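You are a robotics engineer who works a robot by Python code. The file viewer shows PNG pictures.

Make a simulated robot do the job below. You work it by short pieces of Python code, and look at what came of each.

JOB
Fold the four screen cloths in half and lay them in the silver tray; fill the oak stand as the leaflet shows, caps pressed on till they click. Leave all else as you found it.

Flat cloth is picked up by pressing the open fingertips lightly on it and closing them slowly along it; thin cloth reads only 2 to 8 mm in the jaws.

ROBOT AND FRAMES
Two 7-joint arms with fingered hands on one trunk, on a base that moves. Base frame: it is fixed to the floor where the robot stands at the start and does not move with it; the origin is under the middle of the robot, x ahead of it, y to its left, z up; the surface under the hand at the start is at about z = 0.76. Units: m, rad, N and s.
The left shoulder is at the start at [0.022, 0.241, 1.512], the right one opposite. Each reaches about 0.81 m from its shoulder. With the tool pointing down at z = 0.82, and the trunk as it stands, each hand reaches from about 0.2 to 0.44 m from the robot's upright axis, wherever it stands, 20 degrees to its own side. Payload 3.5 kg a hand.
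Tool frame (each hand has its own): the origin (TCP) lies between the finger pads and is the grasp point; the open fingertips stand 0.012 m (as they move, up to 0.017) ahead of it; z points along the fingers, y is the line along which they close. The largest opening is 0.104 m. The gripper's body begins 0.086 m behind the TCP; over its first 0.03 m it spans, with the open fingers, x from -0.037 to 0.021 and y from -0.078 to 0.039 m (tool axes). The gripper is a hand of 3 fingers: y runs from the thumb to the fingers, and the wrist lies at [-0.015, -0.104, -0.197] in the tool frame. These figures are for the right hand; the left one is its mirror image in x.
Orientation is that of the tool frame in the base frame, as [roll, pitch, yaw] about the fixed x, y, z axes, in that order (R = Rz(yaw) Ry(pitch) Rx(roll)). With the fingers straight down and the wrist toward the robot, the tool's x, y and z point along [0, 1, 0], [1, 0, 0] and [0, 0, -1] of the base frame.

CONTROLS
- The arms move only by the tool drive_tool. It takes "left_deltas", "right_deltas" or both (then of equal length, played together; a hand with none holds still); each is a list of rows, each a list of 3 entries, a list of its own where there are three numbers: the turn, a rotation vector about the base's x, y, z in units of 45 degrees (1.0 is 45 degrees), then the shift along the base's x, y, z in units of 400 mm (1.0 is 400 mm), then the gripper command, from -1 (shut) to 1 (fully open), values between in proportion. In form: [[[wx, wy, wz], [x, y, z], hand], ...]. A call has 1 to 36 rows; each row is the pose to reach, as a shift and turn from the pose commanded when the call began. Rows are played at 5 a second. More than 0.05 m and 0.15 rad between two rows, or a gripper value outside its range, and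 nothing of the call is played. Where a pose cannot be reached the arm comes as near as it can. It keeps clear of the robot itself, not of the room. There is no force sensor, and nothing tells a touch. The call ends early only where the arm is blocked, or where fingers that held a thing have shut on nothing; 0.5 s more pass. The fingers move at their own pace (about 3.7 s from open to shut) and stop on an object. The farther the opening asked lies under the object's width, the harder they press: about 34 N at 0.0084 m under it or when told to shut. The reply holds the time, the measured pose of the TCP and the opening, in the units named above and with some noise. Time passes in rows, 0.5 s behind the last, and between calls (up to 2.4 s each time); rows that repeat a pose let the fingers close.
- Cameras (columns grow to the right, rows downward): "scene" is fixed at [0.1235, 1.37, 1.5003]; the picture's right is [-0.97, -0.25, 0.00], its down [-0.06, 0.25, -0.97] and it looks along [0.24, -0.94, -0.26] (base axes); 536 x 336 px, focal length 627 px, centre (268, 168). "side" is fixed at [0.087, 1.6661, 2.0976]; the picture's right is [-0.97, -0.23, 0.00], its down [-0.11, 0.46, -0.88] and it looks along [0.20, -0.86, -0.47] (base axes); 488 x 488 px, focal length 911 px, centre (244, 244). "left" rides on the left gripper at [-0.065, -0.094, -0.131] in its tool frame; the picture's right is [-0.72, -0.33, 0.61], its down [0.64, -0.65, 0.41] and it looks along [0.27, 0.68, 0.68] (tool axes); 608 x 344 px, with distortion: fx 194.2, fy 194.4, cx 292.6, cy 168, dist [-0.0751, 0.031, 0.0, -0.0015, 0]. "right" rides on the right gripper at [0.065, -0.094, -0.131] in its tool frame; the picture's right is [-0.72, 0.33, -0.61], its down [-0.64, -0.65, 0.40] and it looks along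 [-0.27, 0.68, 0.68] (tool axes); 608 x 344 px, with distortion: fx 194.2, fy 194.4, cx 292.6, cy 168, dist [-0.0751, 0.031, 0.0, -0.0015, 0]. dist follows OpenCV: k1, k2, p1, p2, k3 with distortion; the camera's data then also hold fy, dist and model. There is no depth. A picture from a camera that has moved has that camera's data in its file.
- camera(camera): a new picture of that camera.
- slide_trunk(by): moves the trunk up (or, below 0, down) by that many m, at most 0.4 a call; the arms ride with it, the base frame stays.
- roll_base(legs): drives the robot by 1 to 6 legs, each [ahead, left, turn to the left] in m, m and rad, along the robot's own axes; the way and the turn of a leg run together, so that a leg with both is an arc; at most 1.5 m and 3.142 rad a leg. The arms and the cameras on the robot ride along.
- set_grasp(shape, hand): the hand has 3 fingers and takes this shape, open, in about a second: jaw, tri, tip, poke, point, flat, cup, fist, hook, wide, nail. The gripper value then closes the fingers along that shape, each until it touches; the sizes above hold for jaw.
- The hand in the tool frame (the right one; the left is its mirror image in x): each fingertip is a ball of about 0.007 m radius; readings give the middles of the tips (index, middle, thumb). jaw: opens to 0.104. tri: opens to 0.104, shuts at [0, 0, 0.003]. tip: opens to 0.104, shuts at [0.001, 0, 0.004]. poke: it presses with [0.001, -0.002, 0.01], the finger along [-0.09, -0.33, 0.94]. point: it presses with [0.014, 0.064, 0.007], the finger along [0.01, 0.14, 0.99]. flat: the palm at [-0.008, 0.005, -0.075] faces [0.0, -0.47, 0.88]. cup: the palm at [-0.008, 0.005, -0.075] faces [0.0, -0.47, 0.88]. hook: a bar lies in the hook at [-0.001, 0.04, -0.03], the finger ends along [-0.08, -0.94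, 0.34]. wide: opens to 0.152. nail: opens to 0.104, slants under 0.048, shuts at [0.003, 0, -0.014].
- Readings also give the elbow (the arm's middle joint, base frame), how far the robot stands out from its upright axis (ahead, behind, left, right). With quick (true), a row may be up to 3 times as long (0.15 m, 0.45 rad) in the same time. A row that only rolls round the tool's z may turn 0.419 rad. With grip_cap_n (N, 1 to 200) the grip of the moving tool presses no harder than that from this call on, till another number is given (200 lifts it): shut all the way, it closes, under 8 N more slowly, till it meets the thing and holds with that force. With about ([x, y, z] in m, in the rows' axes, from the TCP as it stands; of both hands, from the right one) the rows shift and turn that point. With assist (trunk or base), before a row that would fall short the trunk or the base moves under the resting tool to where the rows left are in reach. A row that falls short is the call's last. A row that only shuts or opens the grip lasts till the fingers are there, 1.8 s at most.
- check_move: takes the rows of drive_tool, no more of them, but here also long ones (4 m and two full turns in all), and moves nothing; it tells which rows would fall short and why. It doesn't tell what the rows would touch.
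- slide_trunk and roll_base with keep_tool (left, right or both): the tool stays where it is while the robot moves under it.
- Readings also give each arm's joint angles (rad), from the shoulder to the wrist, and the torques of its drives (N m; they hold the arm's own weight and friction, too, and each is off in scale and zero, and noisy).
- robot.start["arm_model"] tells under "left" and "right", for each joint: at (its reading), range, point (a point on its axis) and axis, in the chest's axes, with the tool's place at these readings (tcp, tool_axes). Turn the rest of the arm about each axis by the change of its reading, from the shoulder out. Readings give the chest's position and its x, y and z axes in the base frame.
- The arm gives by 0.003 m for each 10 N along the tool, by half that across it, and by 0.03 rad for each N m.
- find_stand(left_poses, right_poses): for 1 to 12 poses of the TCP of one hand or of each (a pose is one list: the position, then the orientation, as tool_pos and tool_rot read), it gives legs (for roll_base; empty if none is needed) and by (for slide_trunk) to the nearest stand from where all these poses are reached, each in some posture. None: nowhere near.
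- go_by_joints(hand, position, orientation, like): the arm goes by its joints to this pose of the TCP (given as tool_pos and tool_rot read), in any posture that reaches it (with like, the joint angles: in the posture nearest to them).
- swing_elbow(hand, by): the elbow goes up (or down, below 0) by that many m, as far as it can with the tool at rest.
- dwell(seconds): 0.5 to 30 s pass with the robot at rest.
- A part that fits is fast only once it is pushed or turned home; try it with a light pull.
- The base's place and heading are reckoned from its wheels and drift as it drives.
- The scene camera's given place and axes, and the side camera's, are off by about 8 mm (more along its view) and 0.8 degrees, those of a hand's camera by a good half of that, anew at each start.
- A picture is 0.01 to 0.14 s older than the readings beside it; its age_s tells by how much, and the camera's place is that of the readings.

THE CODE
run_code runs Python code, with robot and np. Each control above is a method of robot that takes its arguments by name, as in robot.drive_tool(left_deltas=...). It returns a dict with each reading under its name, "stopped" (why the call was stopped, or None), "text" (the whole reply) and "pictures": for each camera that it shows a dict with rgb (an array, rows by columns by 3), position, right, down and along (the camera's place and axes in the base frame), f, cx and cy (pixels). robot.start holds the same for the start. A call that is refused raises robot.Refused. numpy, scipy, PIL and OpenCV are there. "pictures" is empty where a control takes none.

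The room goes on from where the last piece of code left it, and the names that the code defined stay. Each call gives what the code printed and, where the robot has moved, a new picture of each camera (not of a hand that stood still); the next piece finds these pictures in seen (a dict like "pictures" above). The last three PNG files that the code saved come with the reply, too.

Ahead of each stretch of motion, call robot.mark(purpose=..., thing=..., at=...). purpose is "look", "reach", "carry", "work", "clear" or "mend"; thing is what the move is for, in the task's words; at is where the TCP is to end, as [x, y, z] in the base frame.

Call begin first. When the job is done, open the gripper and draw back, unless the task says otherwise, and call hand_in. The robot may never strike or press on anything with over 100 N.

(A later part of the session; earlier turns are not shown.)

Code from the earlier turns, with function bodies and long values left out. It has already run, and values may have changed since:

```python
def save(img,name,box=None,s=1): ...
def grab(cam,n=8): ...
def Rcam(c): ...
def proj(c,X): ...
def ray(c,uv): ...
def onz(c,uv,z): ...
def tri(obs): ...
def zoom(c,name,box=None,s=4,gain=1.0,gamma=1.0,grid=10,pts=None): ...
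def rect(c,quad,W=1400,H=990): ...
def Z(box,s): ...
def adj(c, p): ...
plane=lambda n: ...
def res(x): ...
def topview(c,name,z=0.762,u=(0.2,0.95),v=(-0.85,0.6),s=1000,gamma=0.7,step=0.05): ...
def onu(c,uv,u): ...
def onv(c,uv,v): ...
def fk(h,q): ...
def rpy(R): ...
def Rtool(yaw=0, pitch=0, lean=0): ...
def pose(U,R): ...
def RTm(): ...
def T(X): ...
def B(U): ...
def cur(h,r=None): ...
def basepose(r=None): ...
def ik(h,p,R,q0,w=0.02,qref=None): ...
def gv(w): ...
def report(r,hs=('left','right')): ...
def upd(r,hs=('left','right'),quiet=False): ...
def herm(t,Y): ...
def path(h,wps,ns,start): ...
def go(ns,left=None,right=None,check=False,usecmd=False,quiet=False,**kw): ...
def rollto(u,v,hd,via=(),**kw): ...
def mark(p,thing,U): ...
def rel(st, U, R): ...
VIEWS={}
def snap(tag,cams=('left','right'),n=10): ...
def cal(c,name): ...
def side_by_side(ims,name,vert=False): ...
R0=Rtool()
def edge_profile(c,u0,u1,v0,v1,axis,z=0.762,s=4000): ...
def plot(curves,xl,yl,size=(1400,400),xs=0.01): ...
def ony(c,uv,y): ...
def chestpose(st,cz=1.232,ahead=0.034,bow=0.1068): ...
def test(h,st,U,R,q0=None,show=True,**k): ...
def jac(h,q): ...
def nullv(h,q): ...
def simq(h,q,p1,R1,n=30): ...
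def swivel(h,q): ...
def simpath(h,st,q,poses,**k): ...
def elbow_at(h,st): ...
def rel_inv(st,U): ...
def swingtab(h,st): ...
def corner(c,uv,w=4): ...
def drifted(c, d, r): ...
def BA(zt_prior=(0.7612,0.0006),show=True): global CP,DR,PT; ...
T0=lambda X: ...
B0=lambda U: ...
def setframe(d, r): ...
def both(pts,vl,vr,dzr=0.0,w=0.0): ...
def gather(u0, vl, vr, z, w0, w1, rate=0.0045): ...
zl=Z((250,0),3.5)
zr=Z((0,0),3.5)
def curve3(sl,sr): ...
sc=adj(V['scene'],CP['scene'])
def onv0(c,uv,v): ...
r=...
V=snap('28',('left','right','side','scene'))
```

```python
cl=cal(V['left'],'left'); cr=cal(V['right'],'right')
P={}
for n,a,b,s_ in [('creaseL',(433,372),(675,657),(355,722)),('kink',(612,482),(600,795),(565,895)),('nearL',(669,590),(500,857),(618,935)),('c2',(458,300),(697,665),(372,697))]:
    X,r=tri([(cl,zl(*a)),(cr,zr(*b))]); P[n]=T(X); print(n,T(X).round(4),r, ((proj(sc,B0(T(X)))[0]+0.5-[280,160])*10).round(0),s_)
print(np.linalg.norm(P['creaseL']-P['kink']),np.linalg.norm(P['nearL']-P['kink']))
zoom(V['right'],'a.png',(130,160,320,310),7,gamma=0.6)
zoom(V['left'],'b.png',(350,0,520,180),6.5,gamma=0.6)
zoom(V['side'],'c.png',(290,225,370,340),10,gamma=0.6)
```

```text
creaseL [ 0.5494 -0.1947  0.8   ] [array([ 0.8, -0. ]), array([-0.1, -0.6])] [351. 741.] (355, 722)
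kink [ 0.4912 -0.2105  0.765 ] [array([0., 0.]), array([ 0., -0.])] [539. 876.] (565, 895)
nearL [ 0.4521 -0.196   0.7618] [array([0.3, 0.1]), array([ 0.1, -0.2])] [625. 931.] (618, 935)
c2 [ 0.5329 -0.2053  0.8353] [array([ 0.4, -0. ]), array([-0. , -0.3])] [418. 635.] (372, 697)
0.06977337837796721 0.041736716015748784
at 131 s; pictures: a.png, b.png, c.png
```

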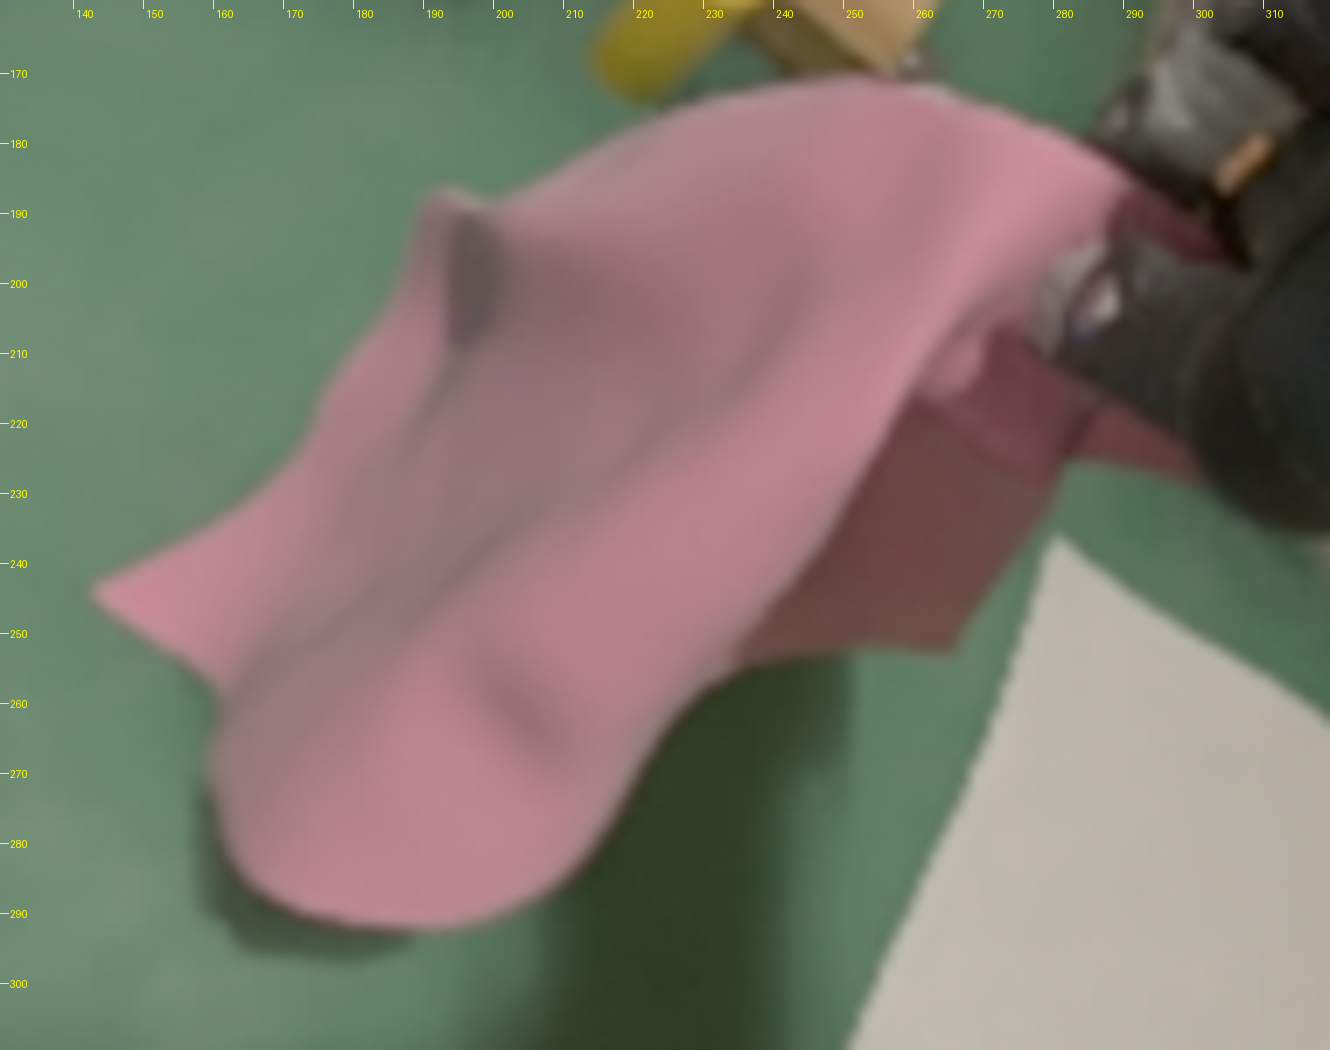

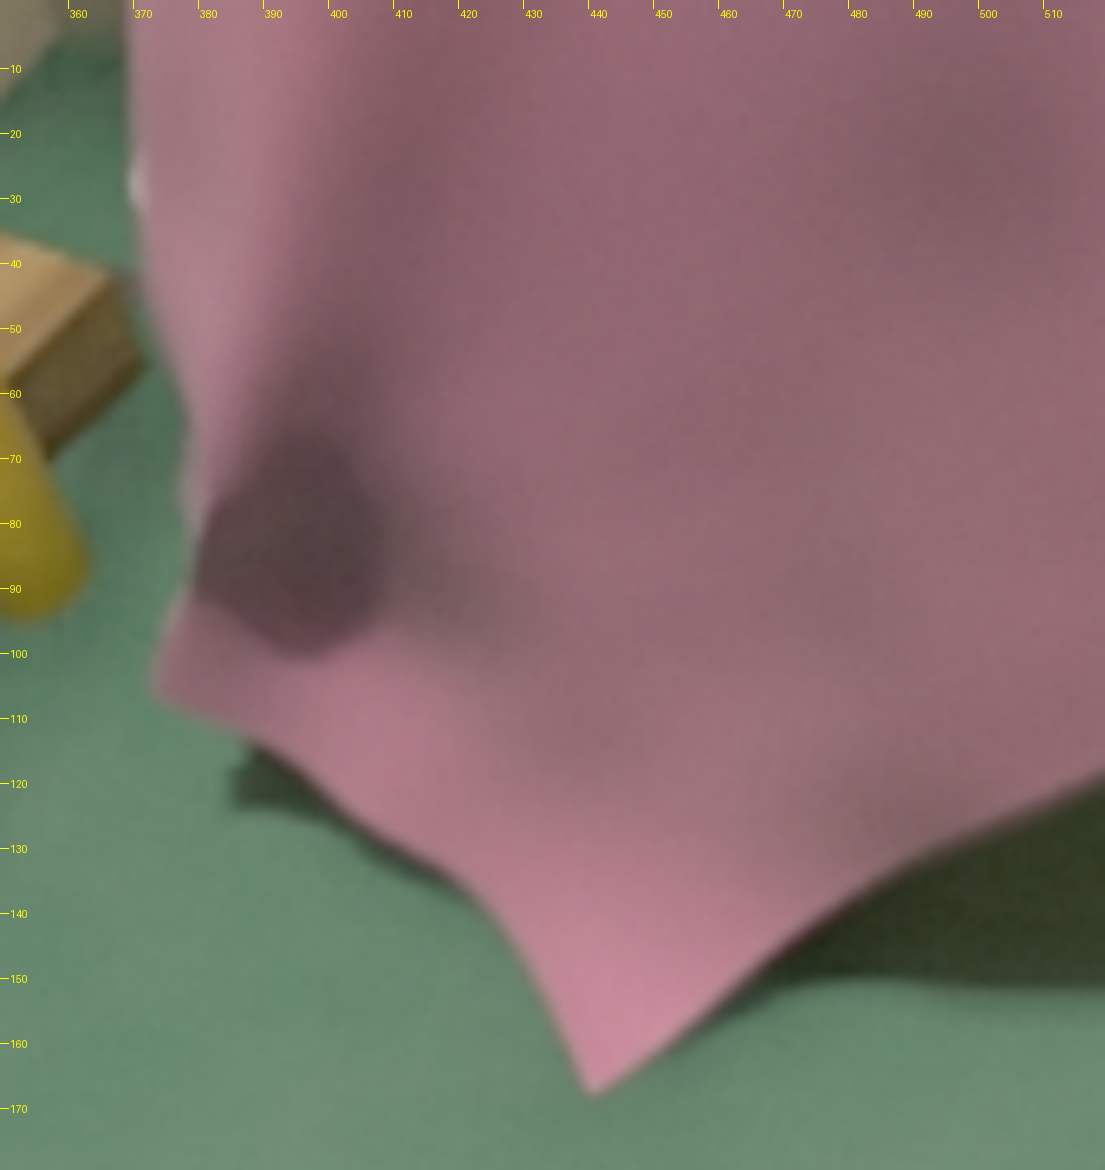

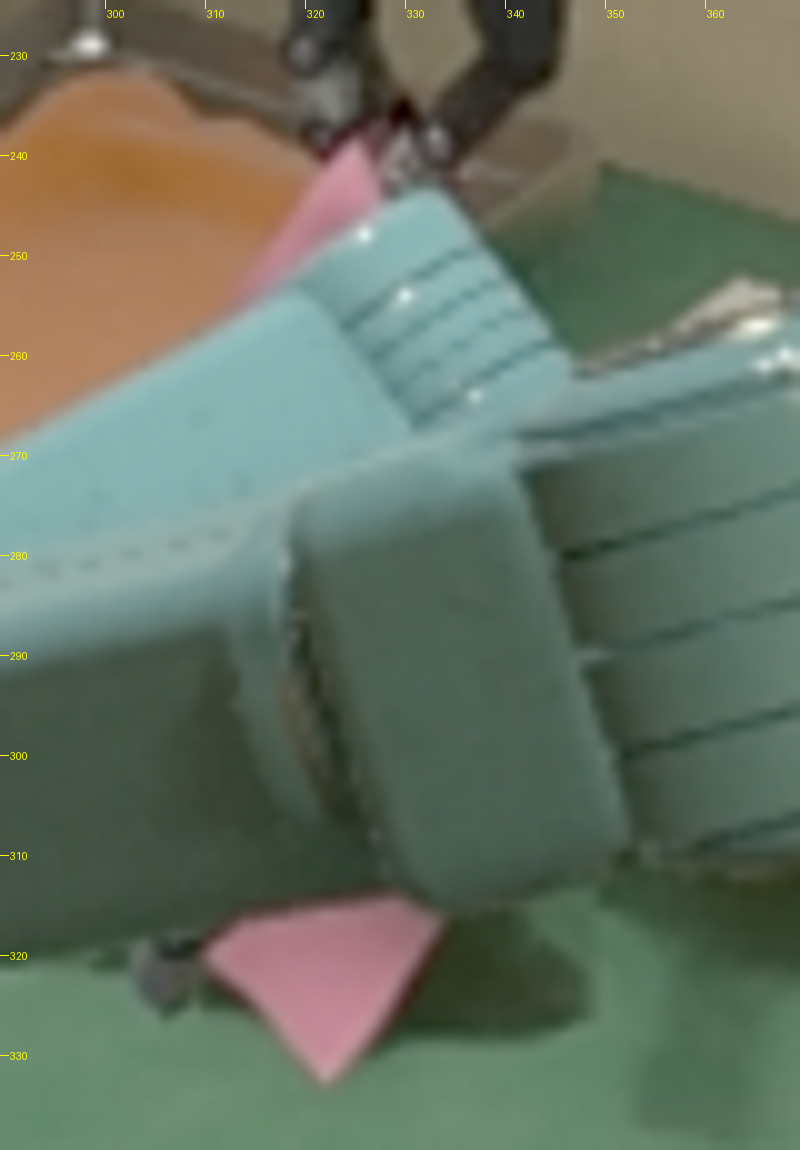

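```python
r=go([4,5],right=[([0.495,-0.315,0.962],Rtool(0,3),0.0),([0.51,-0.36,0.915],R0,0.0)],left=[([0.47,-0.09,0.868],R0,0.05),([0.49,-0.13,0.86],R0,0.05)])
V=snap('29',('left','right','side','scene'))
zoom(V['left'],'a.png',(250,0,608,344),3.5,gamma=0.6,grid=20)
zoom(V['right'],'b.png',(0,0,340,344),3.5,gamma=0.6,grid=20)
zoom(V['scene'],'c.png',(280,160,390,280),10,gamma=0.6)
```

```text
t 133.1 stopped None base [ -0.029   0.022 -19.907] chest z 1.2321 out [0.68, 0.24, 0.33, 0.39]
  left [ 0.4901 -0.1296  0.8602] z-axis [-0.002  0.    -1.   ] y-axis [ 1.    -0.001 -0.002] w 0.0496 elbow [0.367 0.163 1.083] q [ 1.16  0.19 -1.45  1.46  0.42 -1.55  1.61] 
     tips [[-0.0056, 0.0321, 0.0041], [0.0109, 0.0325, 0.0039], [0.0001, -0.0334, 0.0027]] tau [16.19, -1.02, 6.23, 3.11, -0.78, 0.08, 0.03]
  right [ 0.5103 -0.36    0.9153] z-axis [ 0.009 -0.002 -1.   ] y-axis [1.    0.002 0.009] w 0.0025 elbow [ 0.132 -0.375  1.043] q [ 0.9   0.3  -0.51  1.31  0.56 -1.25  0.06] 
     tips [[0.0072, 0.0128, 0.0039], [-0.0096, 0.0023, 0.0012], [0.0037, 0.0, -0.0014]] tau [15.23, 0.46, 3.93, 4.99, 0.02, 0.72, 0.02]
at 133 s; pictures: scene, right, left, side, a.png, b.png, c.png
```

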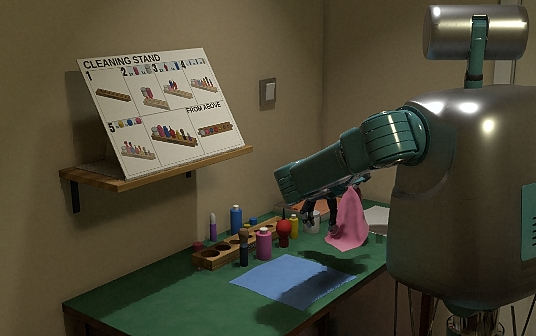

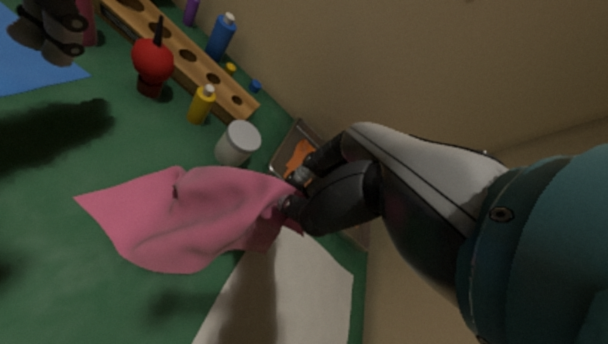

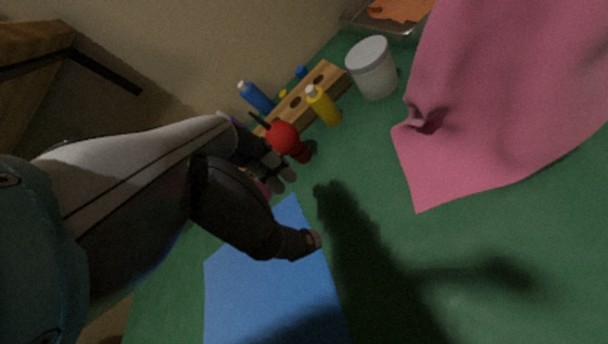

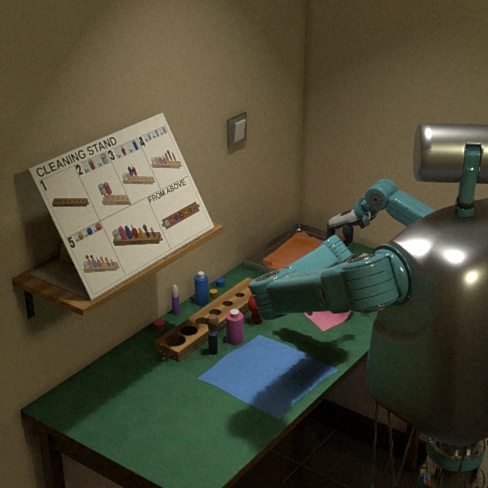

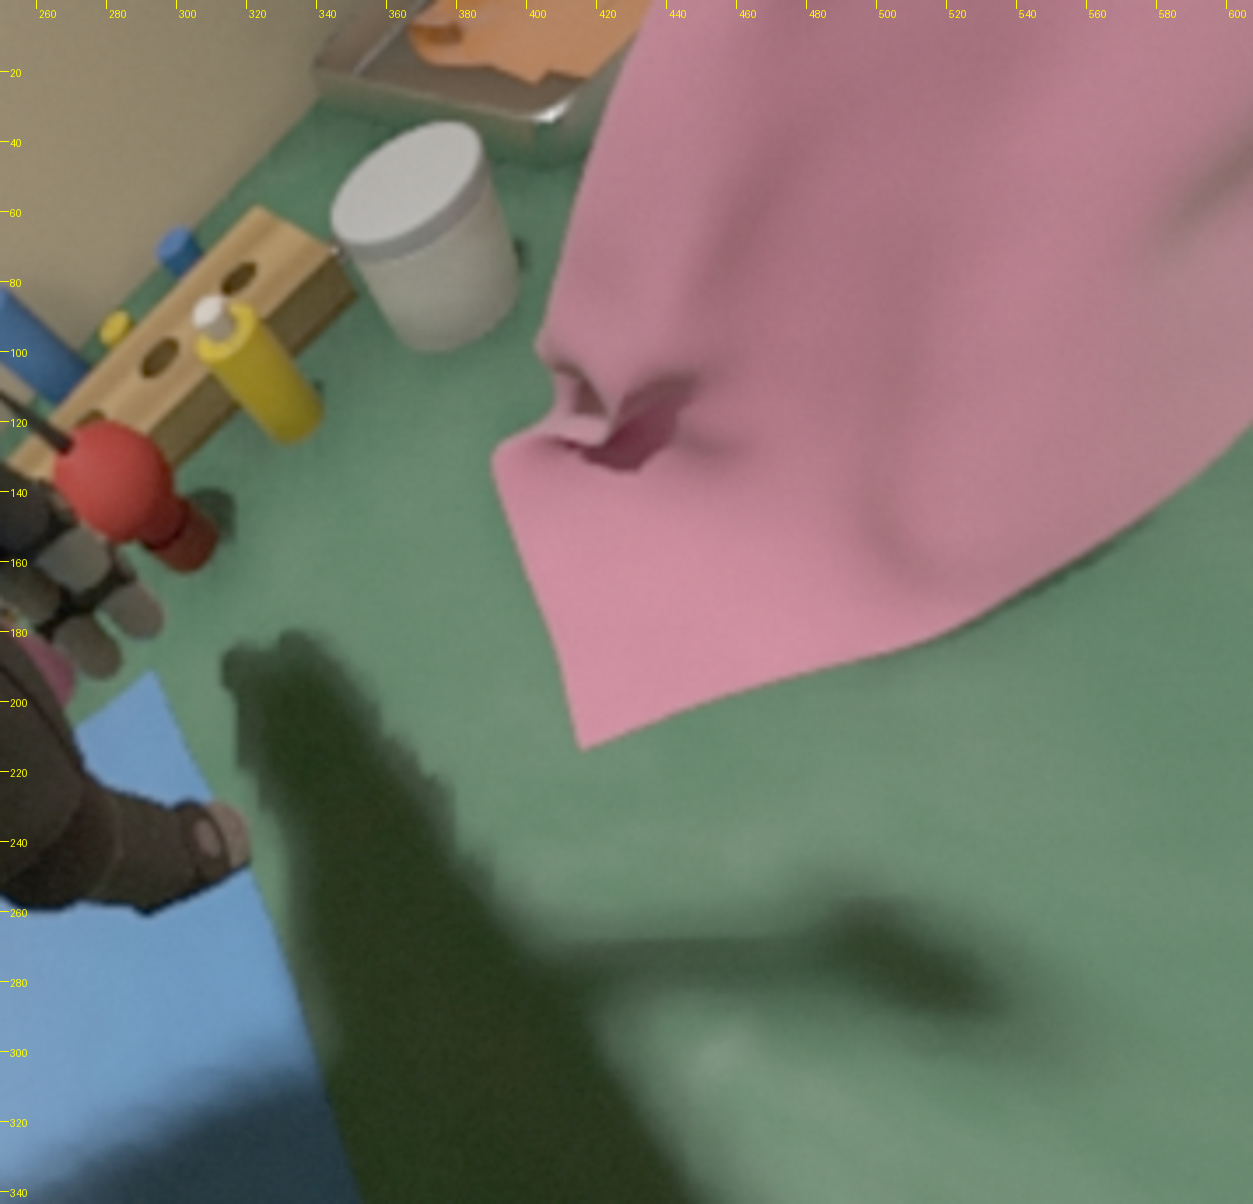

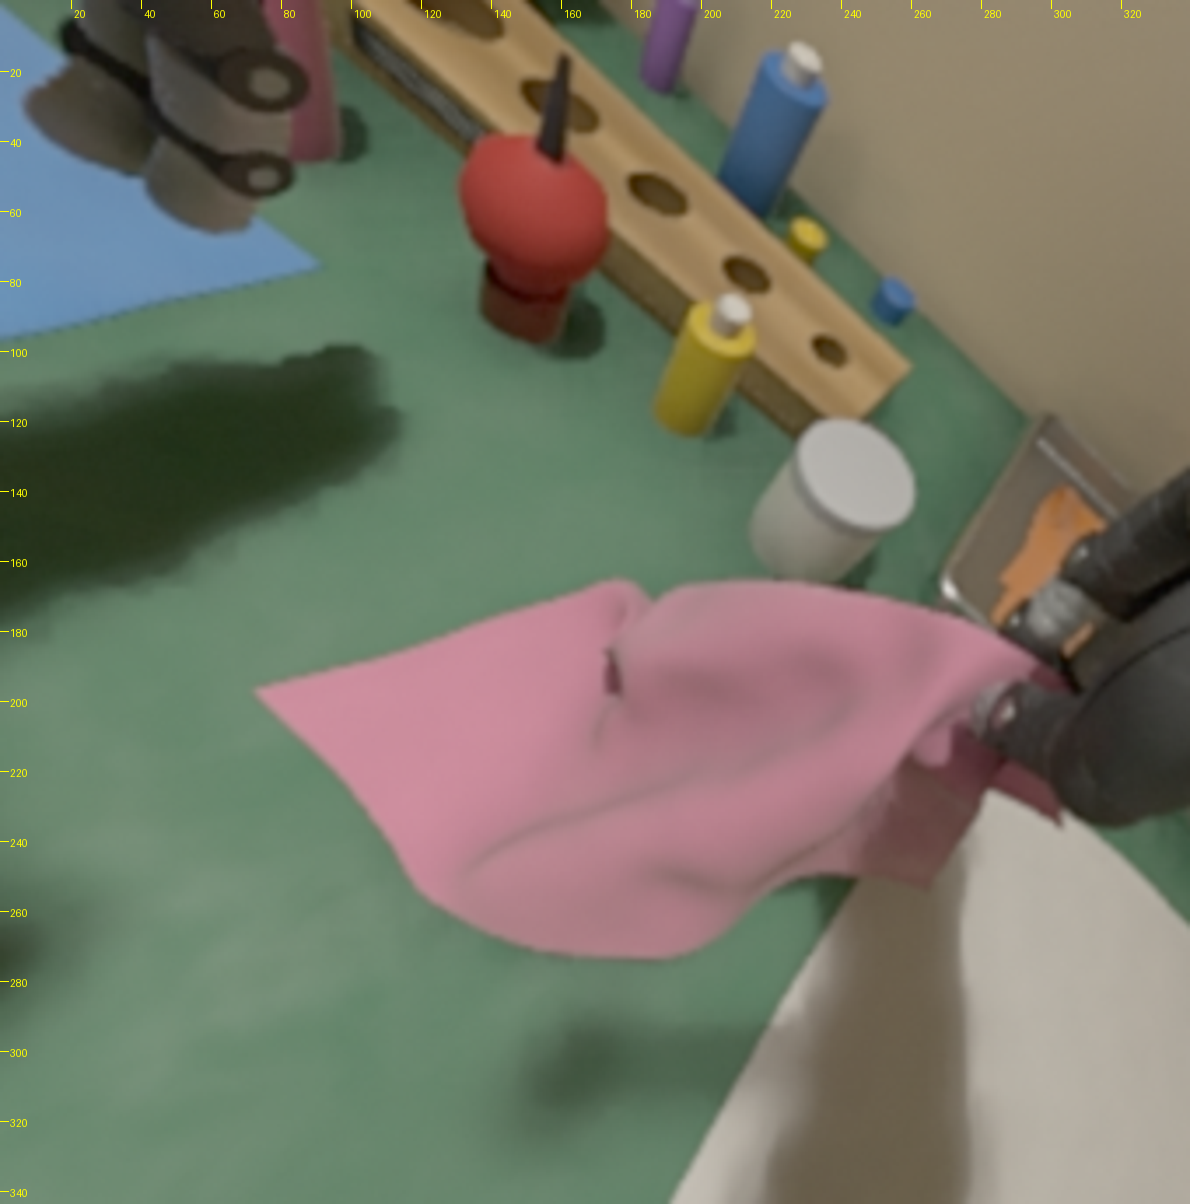

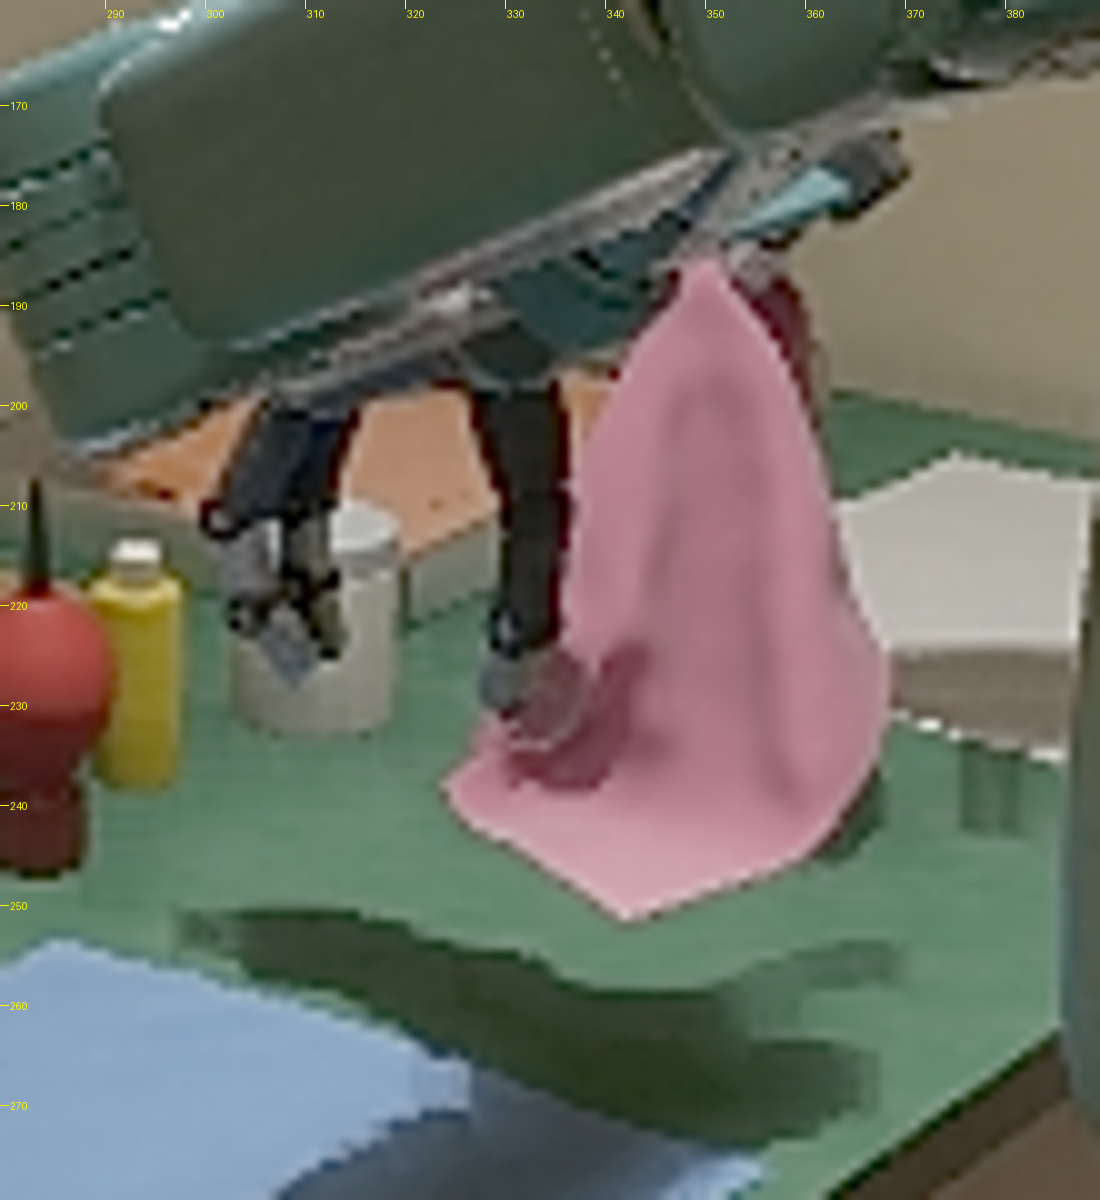

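```python
cl=cal(V['left'],'left'); cr=cal(V['right'],'right')
P={}
for n,a,b,s_ in [('foldL',(491,458),(612,580),(442,790)),('nearL',(580,750),(253,690),(622,922)),('dent',(630,470),(612,695),(590,788)),('bulge',(536,345),(690,587),(500,690)),('notch',(552,418),(655,600),(490,735))]:
    X,r=tri([(cl,zl(*a)),(cr,zr(*b)),]); P[n]=T(X); print(n,T(X).round(4),r, ((proj(sc,B0(T(X)))[0]+0.5-[280,160])*10).round(0),s_)
print(np.linalg.norm(P['foldL']-P['nearL']))
zoom(V['left'],'b.png',(370,60,500,220),7,gamma=0.6)
side_by_side([topview(cal(V[h],h),None,z=0.7615,u=(0.36,0.68),v=(-0.44,-0.12),s=2200,gamma=0.6) for h in ('left','right')],'c.png')
```

```text
foldL [ 0.5463 -0.2487  0.773 ] [array([0.5, 0.2]), array([ 0.1, -0.4])] [453. 774.] (442, 790)
nearL [ 0.4552 -0.2042  0.7629] [array([0.1, 0. ]), array([ 0.1, -0.1])] [630. 916.] (622, 922)
dent [ 0.517  -0.2777  0.7568] [array([1.7, 0.6]), array([ 0.5, -1.3])] [580. 815.] (590, 788)
bulge [ 0.546  -0.275   0.8056] [array([-0.2, -0.1]), array([-0.1,  0.2])] [501. 653.] (500, 690)
notch [ 0.5427 -0.2681  0.7801] [array([-2.9, -1.3]), array([-1. ,  2.4])] [496. 737.] (490, 735)
0.1018736999810314
at 133 s; pictures: b.png, c.png
```

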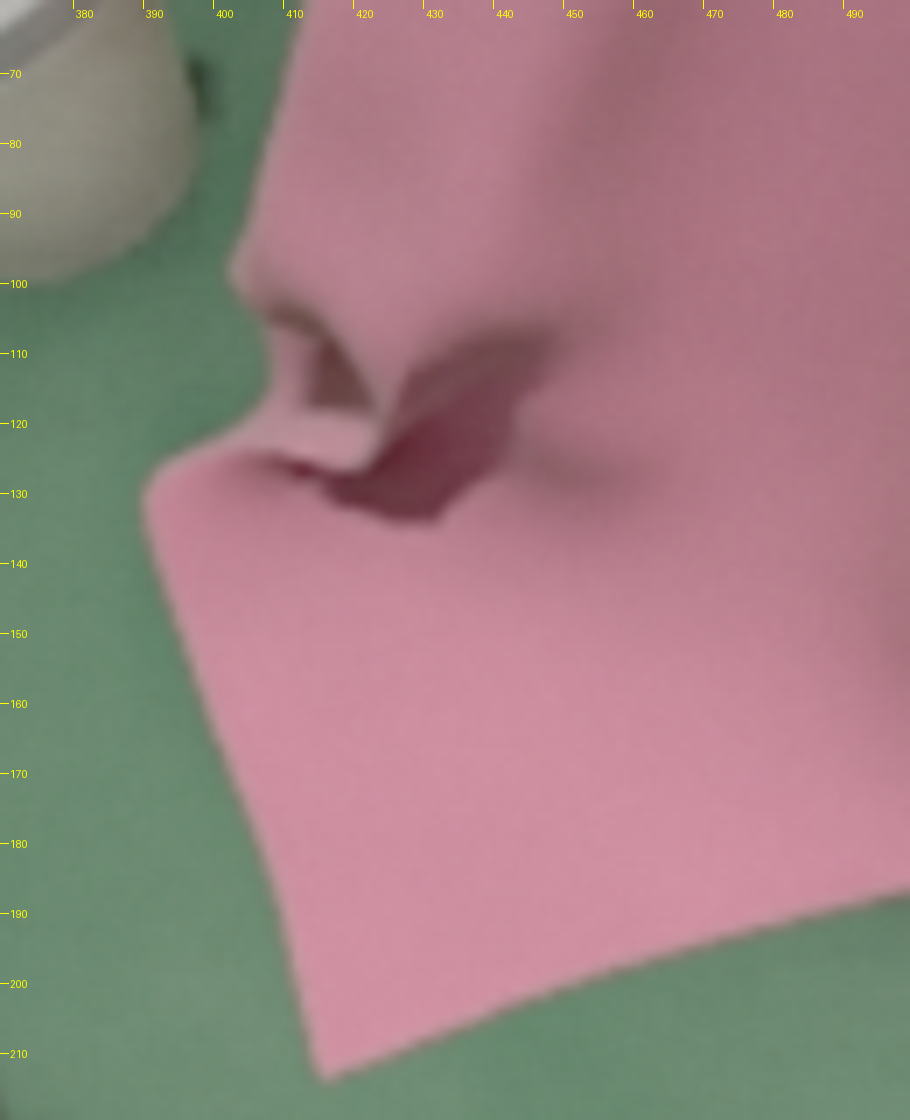

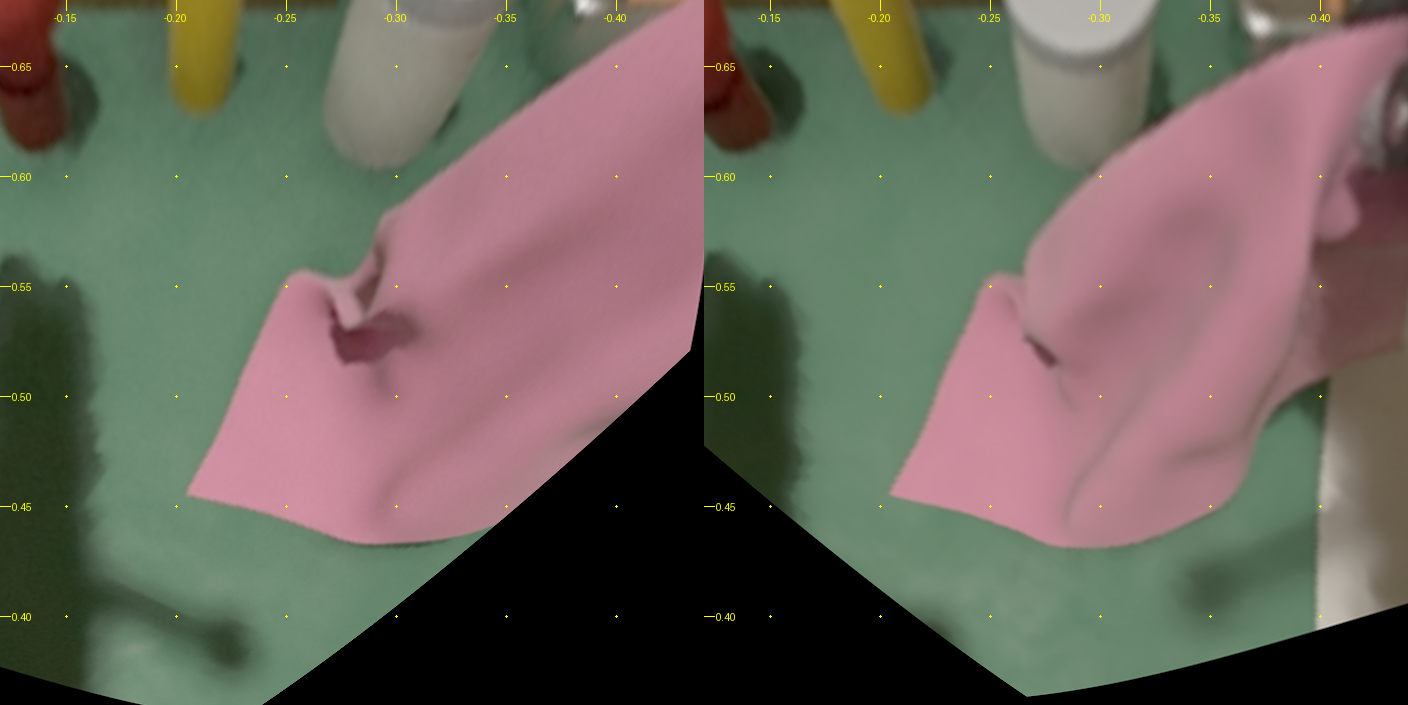

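```python
print(Rtool(-25,0,-25)[:,2])
r=go([7],right=[([0.515,-0.385,0.932],R0,0.0)],left=[([0.545,-0.195,0.84],Rtool(-25,0,-25),0.05)])
V=snap('30',('left','right','side','scene'))
zoom(V['left'],'a.png',(250,0,608,344),3.5,gamma=0.6,grid=20)
zoom(V['right'],'b.png',(0,0,340,344),3.5,gamma=0.6,grid=20)
zoom(V['scene'],'c.png',(280,160,390,280),10,gamma=0.6)
```

```text
[-0.1786062  -0.38302222 -0.90630779]
t 135.2 stopped None base [ -0.029   0.022 -19.907] chest z 1.2332 out [0.7, 0.24, 0.36, 0.4]
  left [ 0.5445 -0.1957  0.8403] z-axis [-0.171 -0.385 -0.907] y-axis [ 0.906 -0.422  0.009] w 0.0496 elbow [0.368 0.179 1.081] q [ 1.13  0.24 -1.39  1.09  0.78 -0.64  1.08] 
     tips [[-0.0056, 0.0321, 0.0041], [0.0109, 0.0325, 0.0039], [0.0001, -0.0334, 0.0027]] tau [17.85, -0.16, 6.25, 3.09, -0.25, 0.47, 0.0]
  right [ 0.5151 -0.3847  0.9324] z-axis [ 0.004  0.005 -1.   ] y-axis [1.    0.001 0.004] w 0.0025 elbow [ 0.139 -0.384  1.059] q [ 0.96  0.32 -0.49  1.24  0.61 -1.26 -0.  ] 
     tips [[0.0072, 0.0128, 0.0039], [-0.0096, 0.0023, 0.0012], [0.0034, 0.0007, -0.0014]] tau [15.53, 0.88, 3.84, 5.41, 0.04, 0.58, 0.13]
at 136 s; pictures: scene, right, left, side, a.png, b.png, c.png
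```

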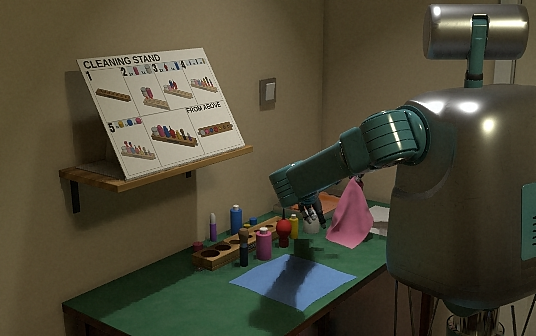

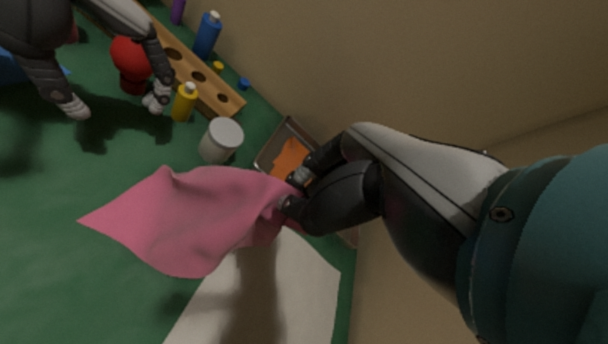

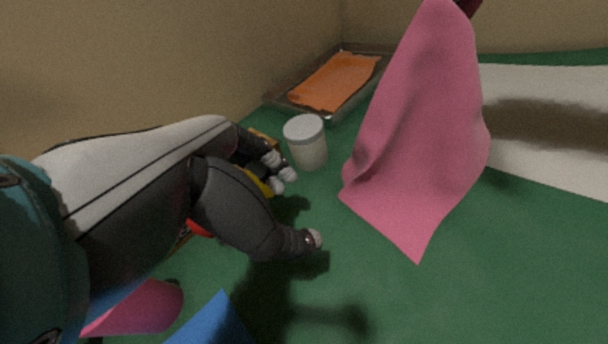

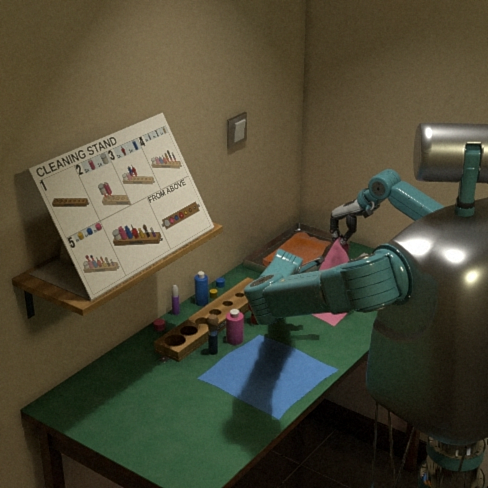

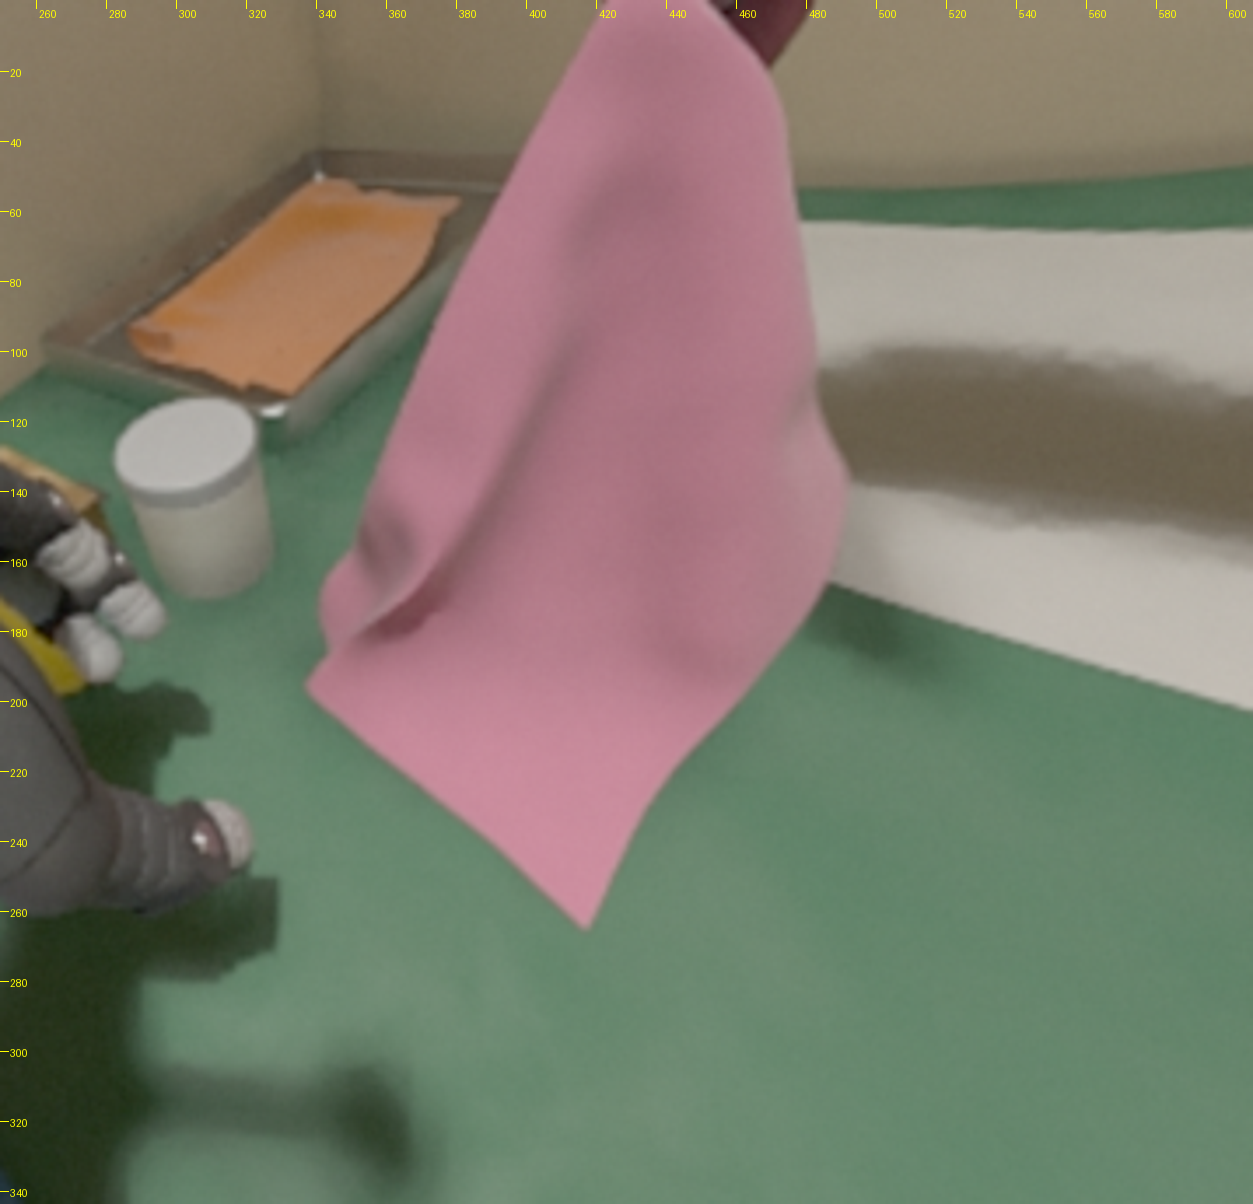

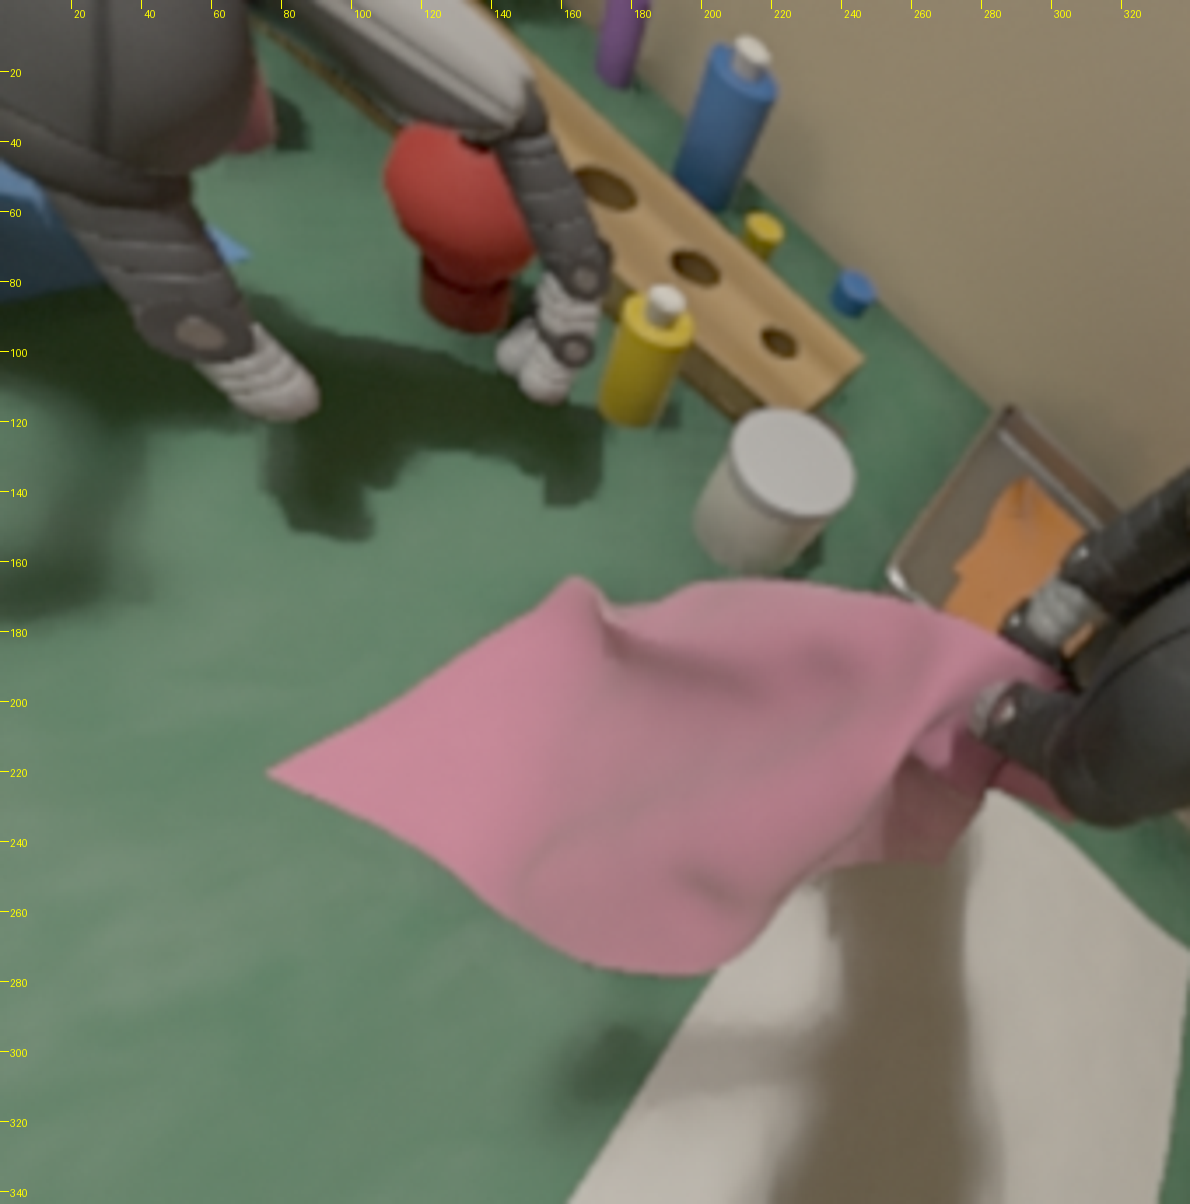

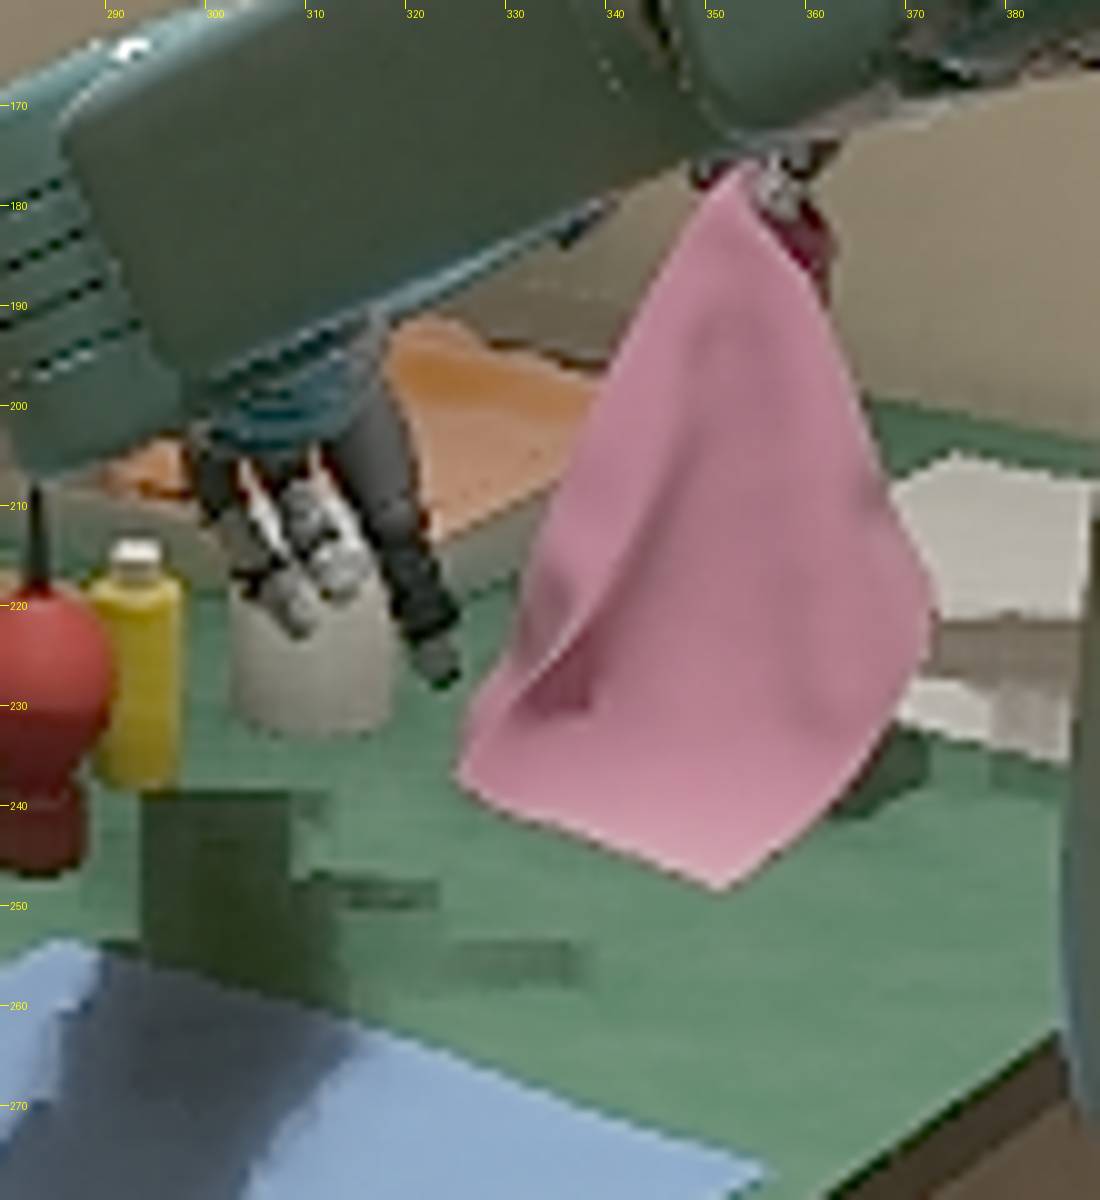

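```python
print(list(VIEWS.keys()))
print(cur('left'),cur('right'))
```

```text
['0', '1', '2', '3', '4', '5', '6', '7', '8', '8b', '9', '10', '11', '12', '13', '14', '15', '16', '17', '18', '19', '20', '21', '22', '23', '24', '25', '26', '27', '28', '29', '30']
(array([ 0.54447591, -0.19568345,  0.8403    ]), array([[ 0.38646413,  0.9063328 , -0.17089858],
       [ 0.82040158, -0.42247506, -0.38529998],
       [-0.4214104 ,  0.00869916, -0.90682832]])) (array([ 0.51506392, -0.38471685,  0.9324    ]), array([[-7.65497473e-04,  9.99993267e-01,  3.58881731e-03],
       [ 9.99987207e-01,  7.47538953e-04,  5.00269563e-03],
       [ 4.99997917e-03,  3.59260095e-03, -9.99981047e-01]]))
at 136 s; pictures: none, as the robot has not moved
```

```python
V=VIEWS['30']; cl=cal(V['left'],'left'); cr=cal(V['right'],'right')
for n,a,b in [('end',(304,686),(575,575)),('corner',(587,931),(266,772)),('dent',(400,630),(610,650))]:
    X,e=tri([(cl,zl(*a)),(cr,zr(*b))]); print(n,T(X).round(4),e)
zoom(V['left'],'a.png',(200,0,608,344),3,gamma=0.7,grid=20)
zoom(V['right'],'b.png',(0,0,408,344),3,gamma=0.7,grid=20)
S=snap('30s',('scene','side'),8)
zoom(S['scene'],'c.png',(100,80,400,300),4,gamma=0.7,grid=20)
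```

```text
end [ 0.5523 -0.2574  0.7683] [array([0., 0.]), array([ 0., -0.])]
corner [ 0.4451 -0.2429  0.7611] [array([-0.5, -0.4]), array([-0.6,  0.3])]
dent [ 0.5326 -0.2898  0.7794] [array([1. , 0.8]), array([ 0.8, -0.8])]
at 136 s; pictures: a.png, b.png, c.png
```

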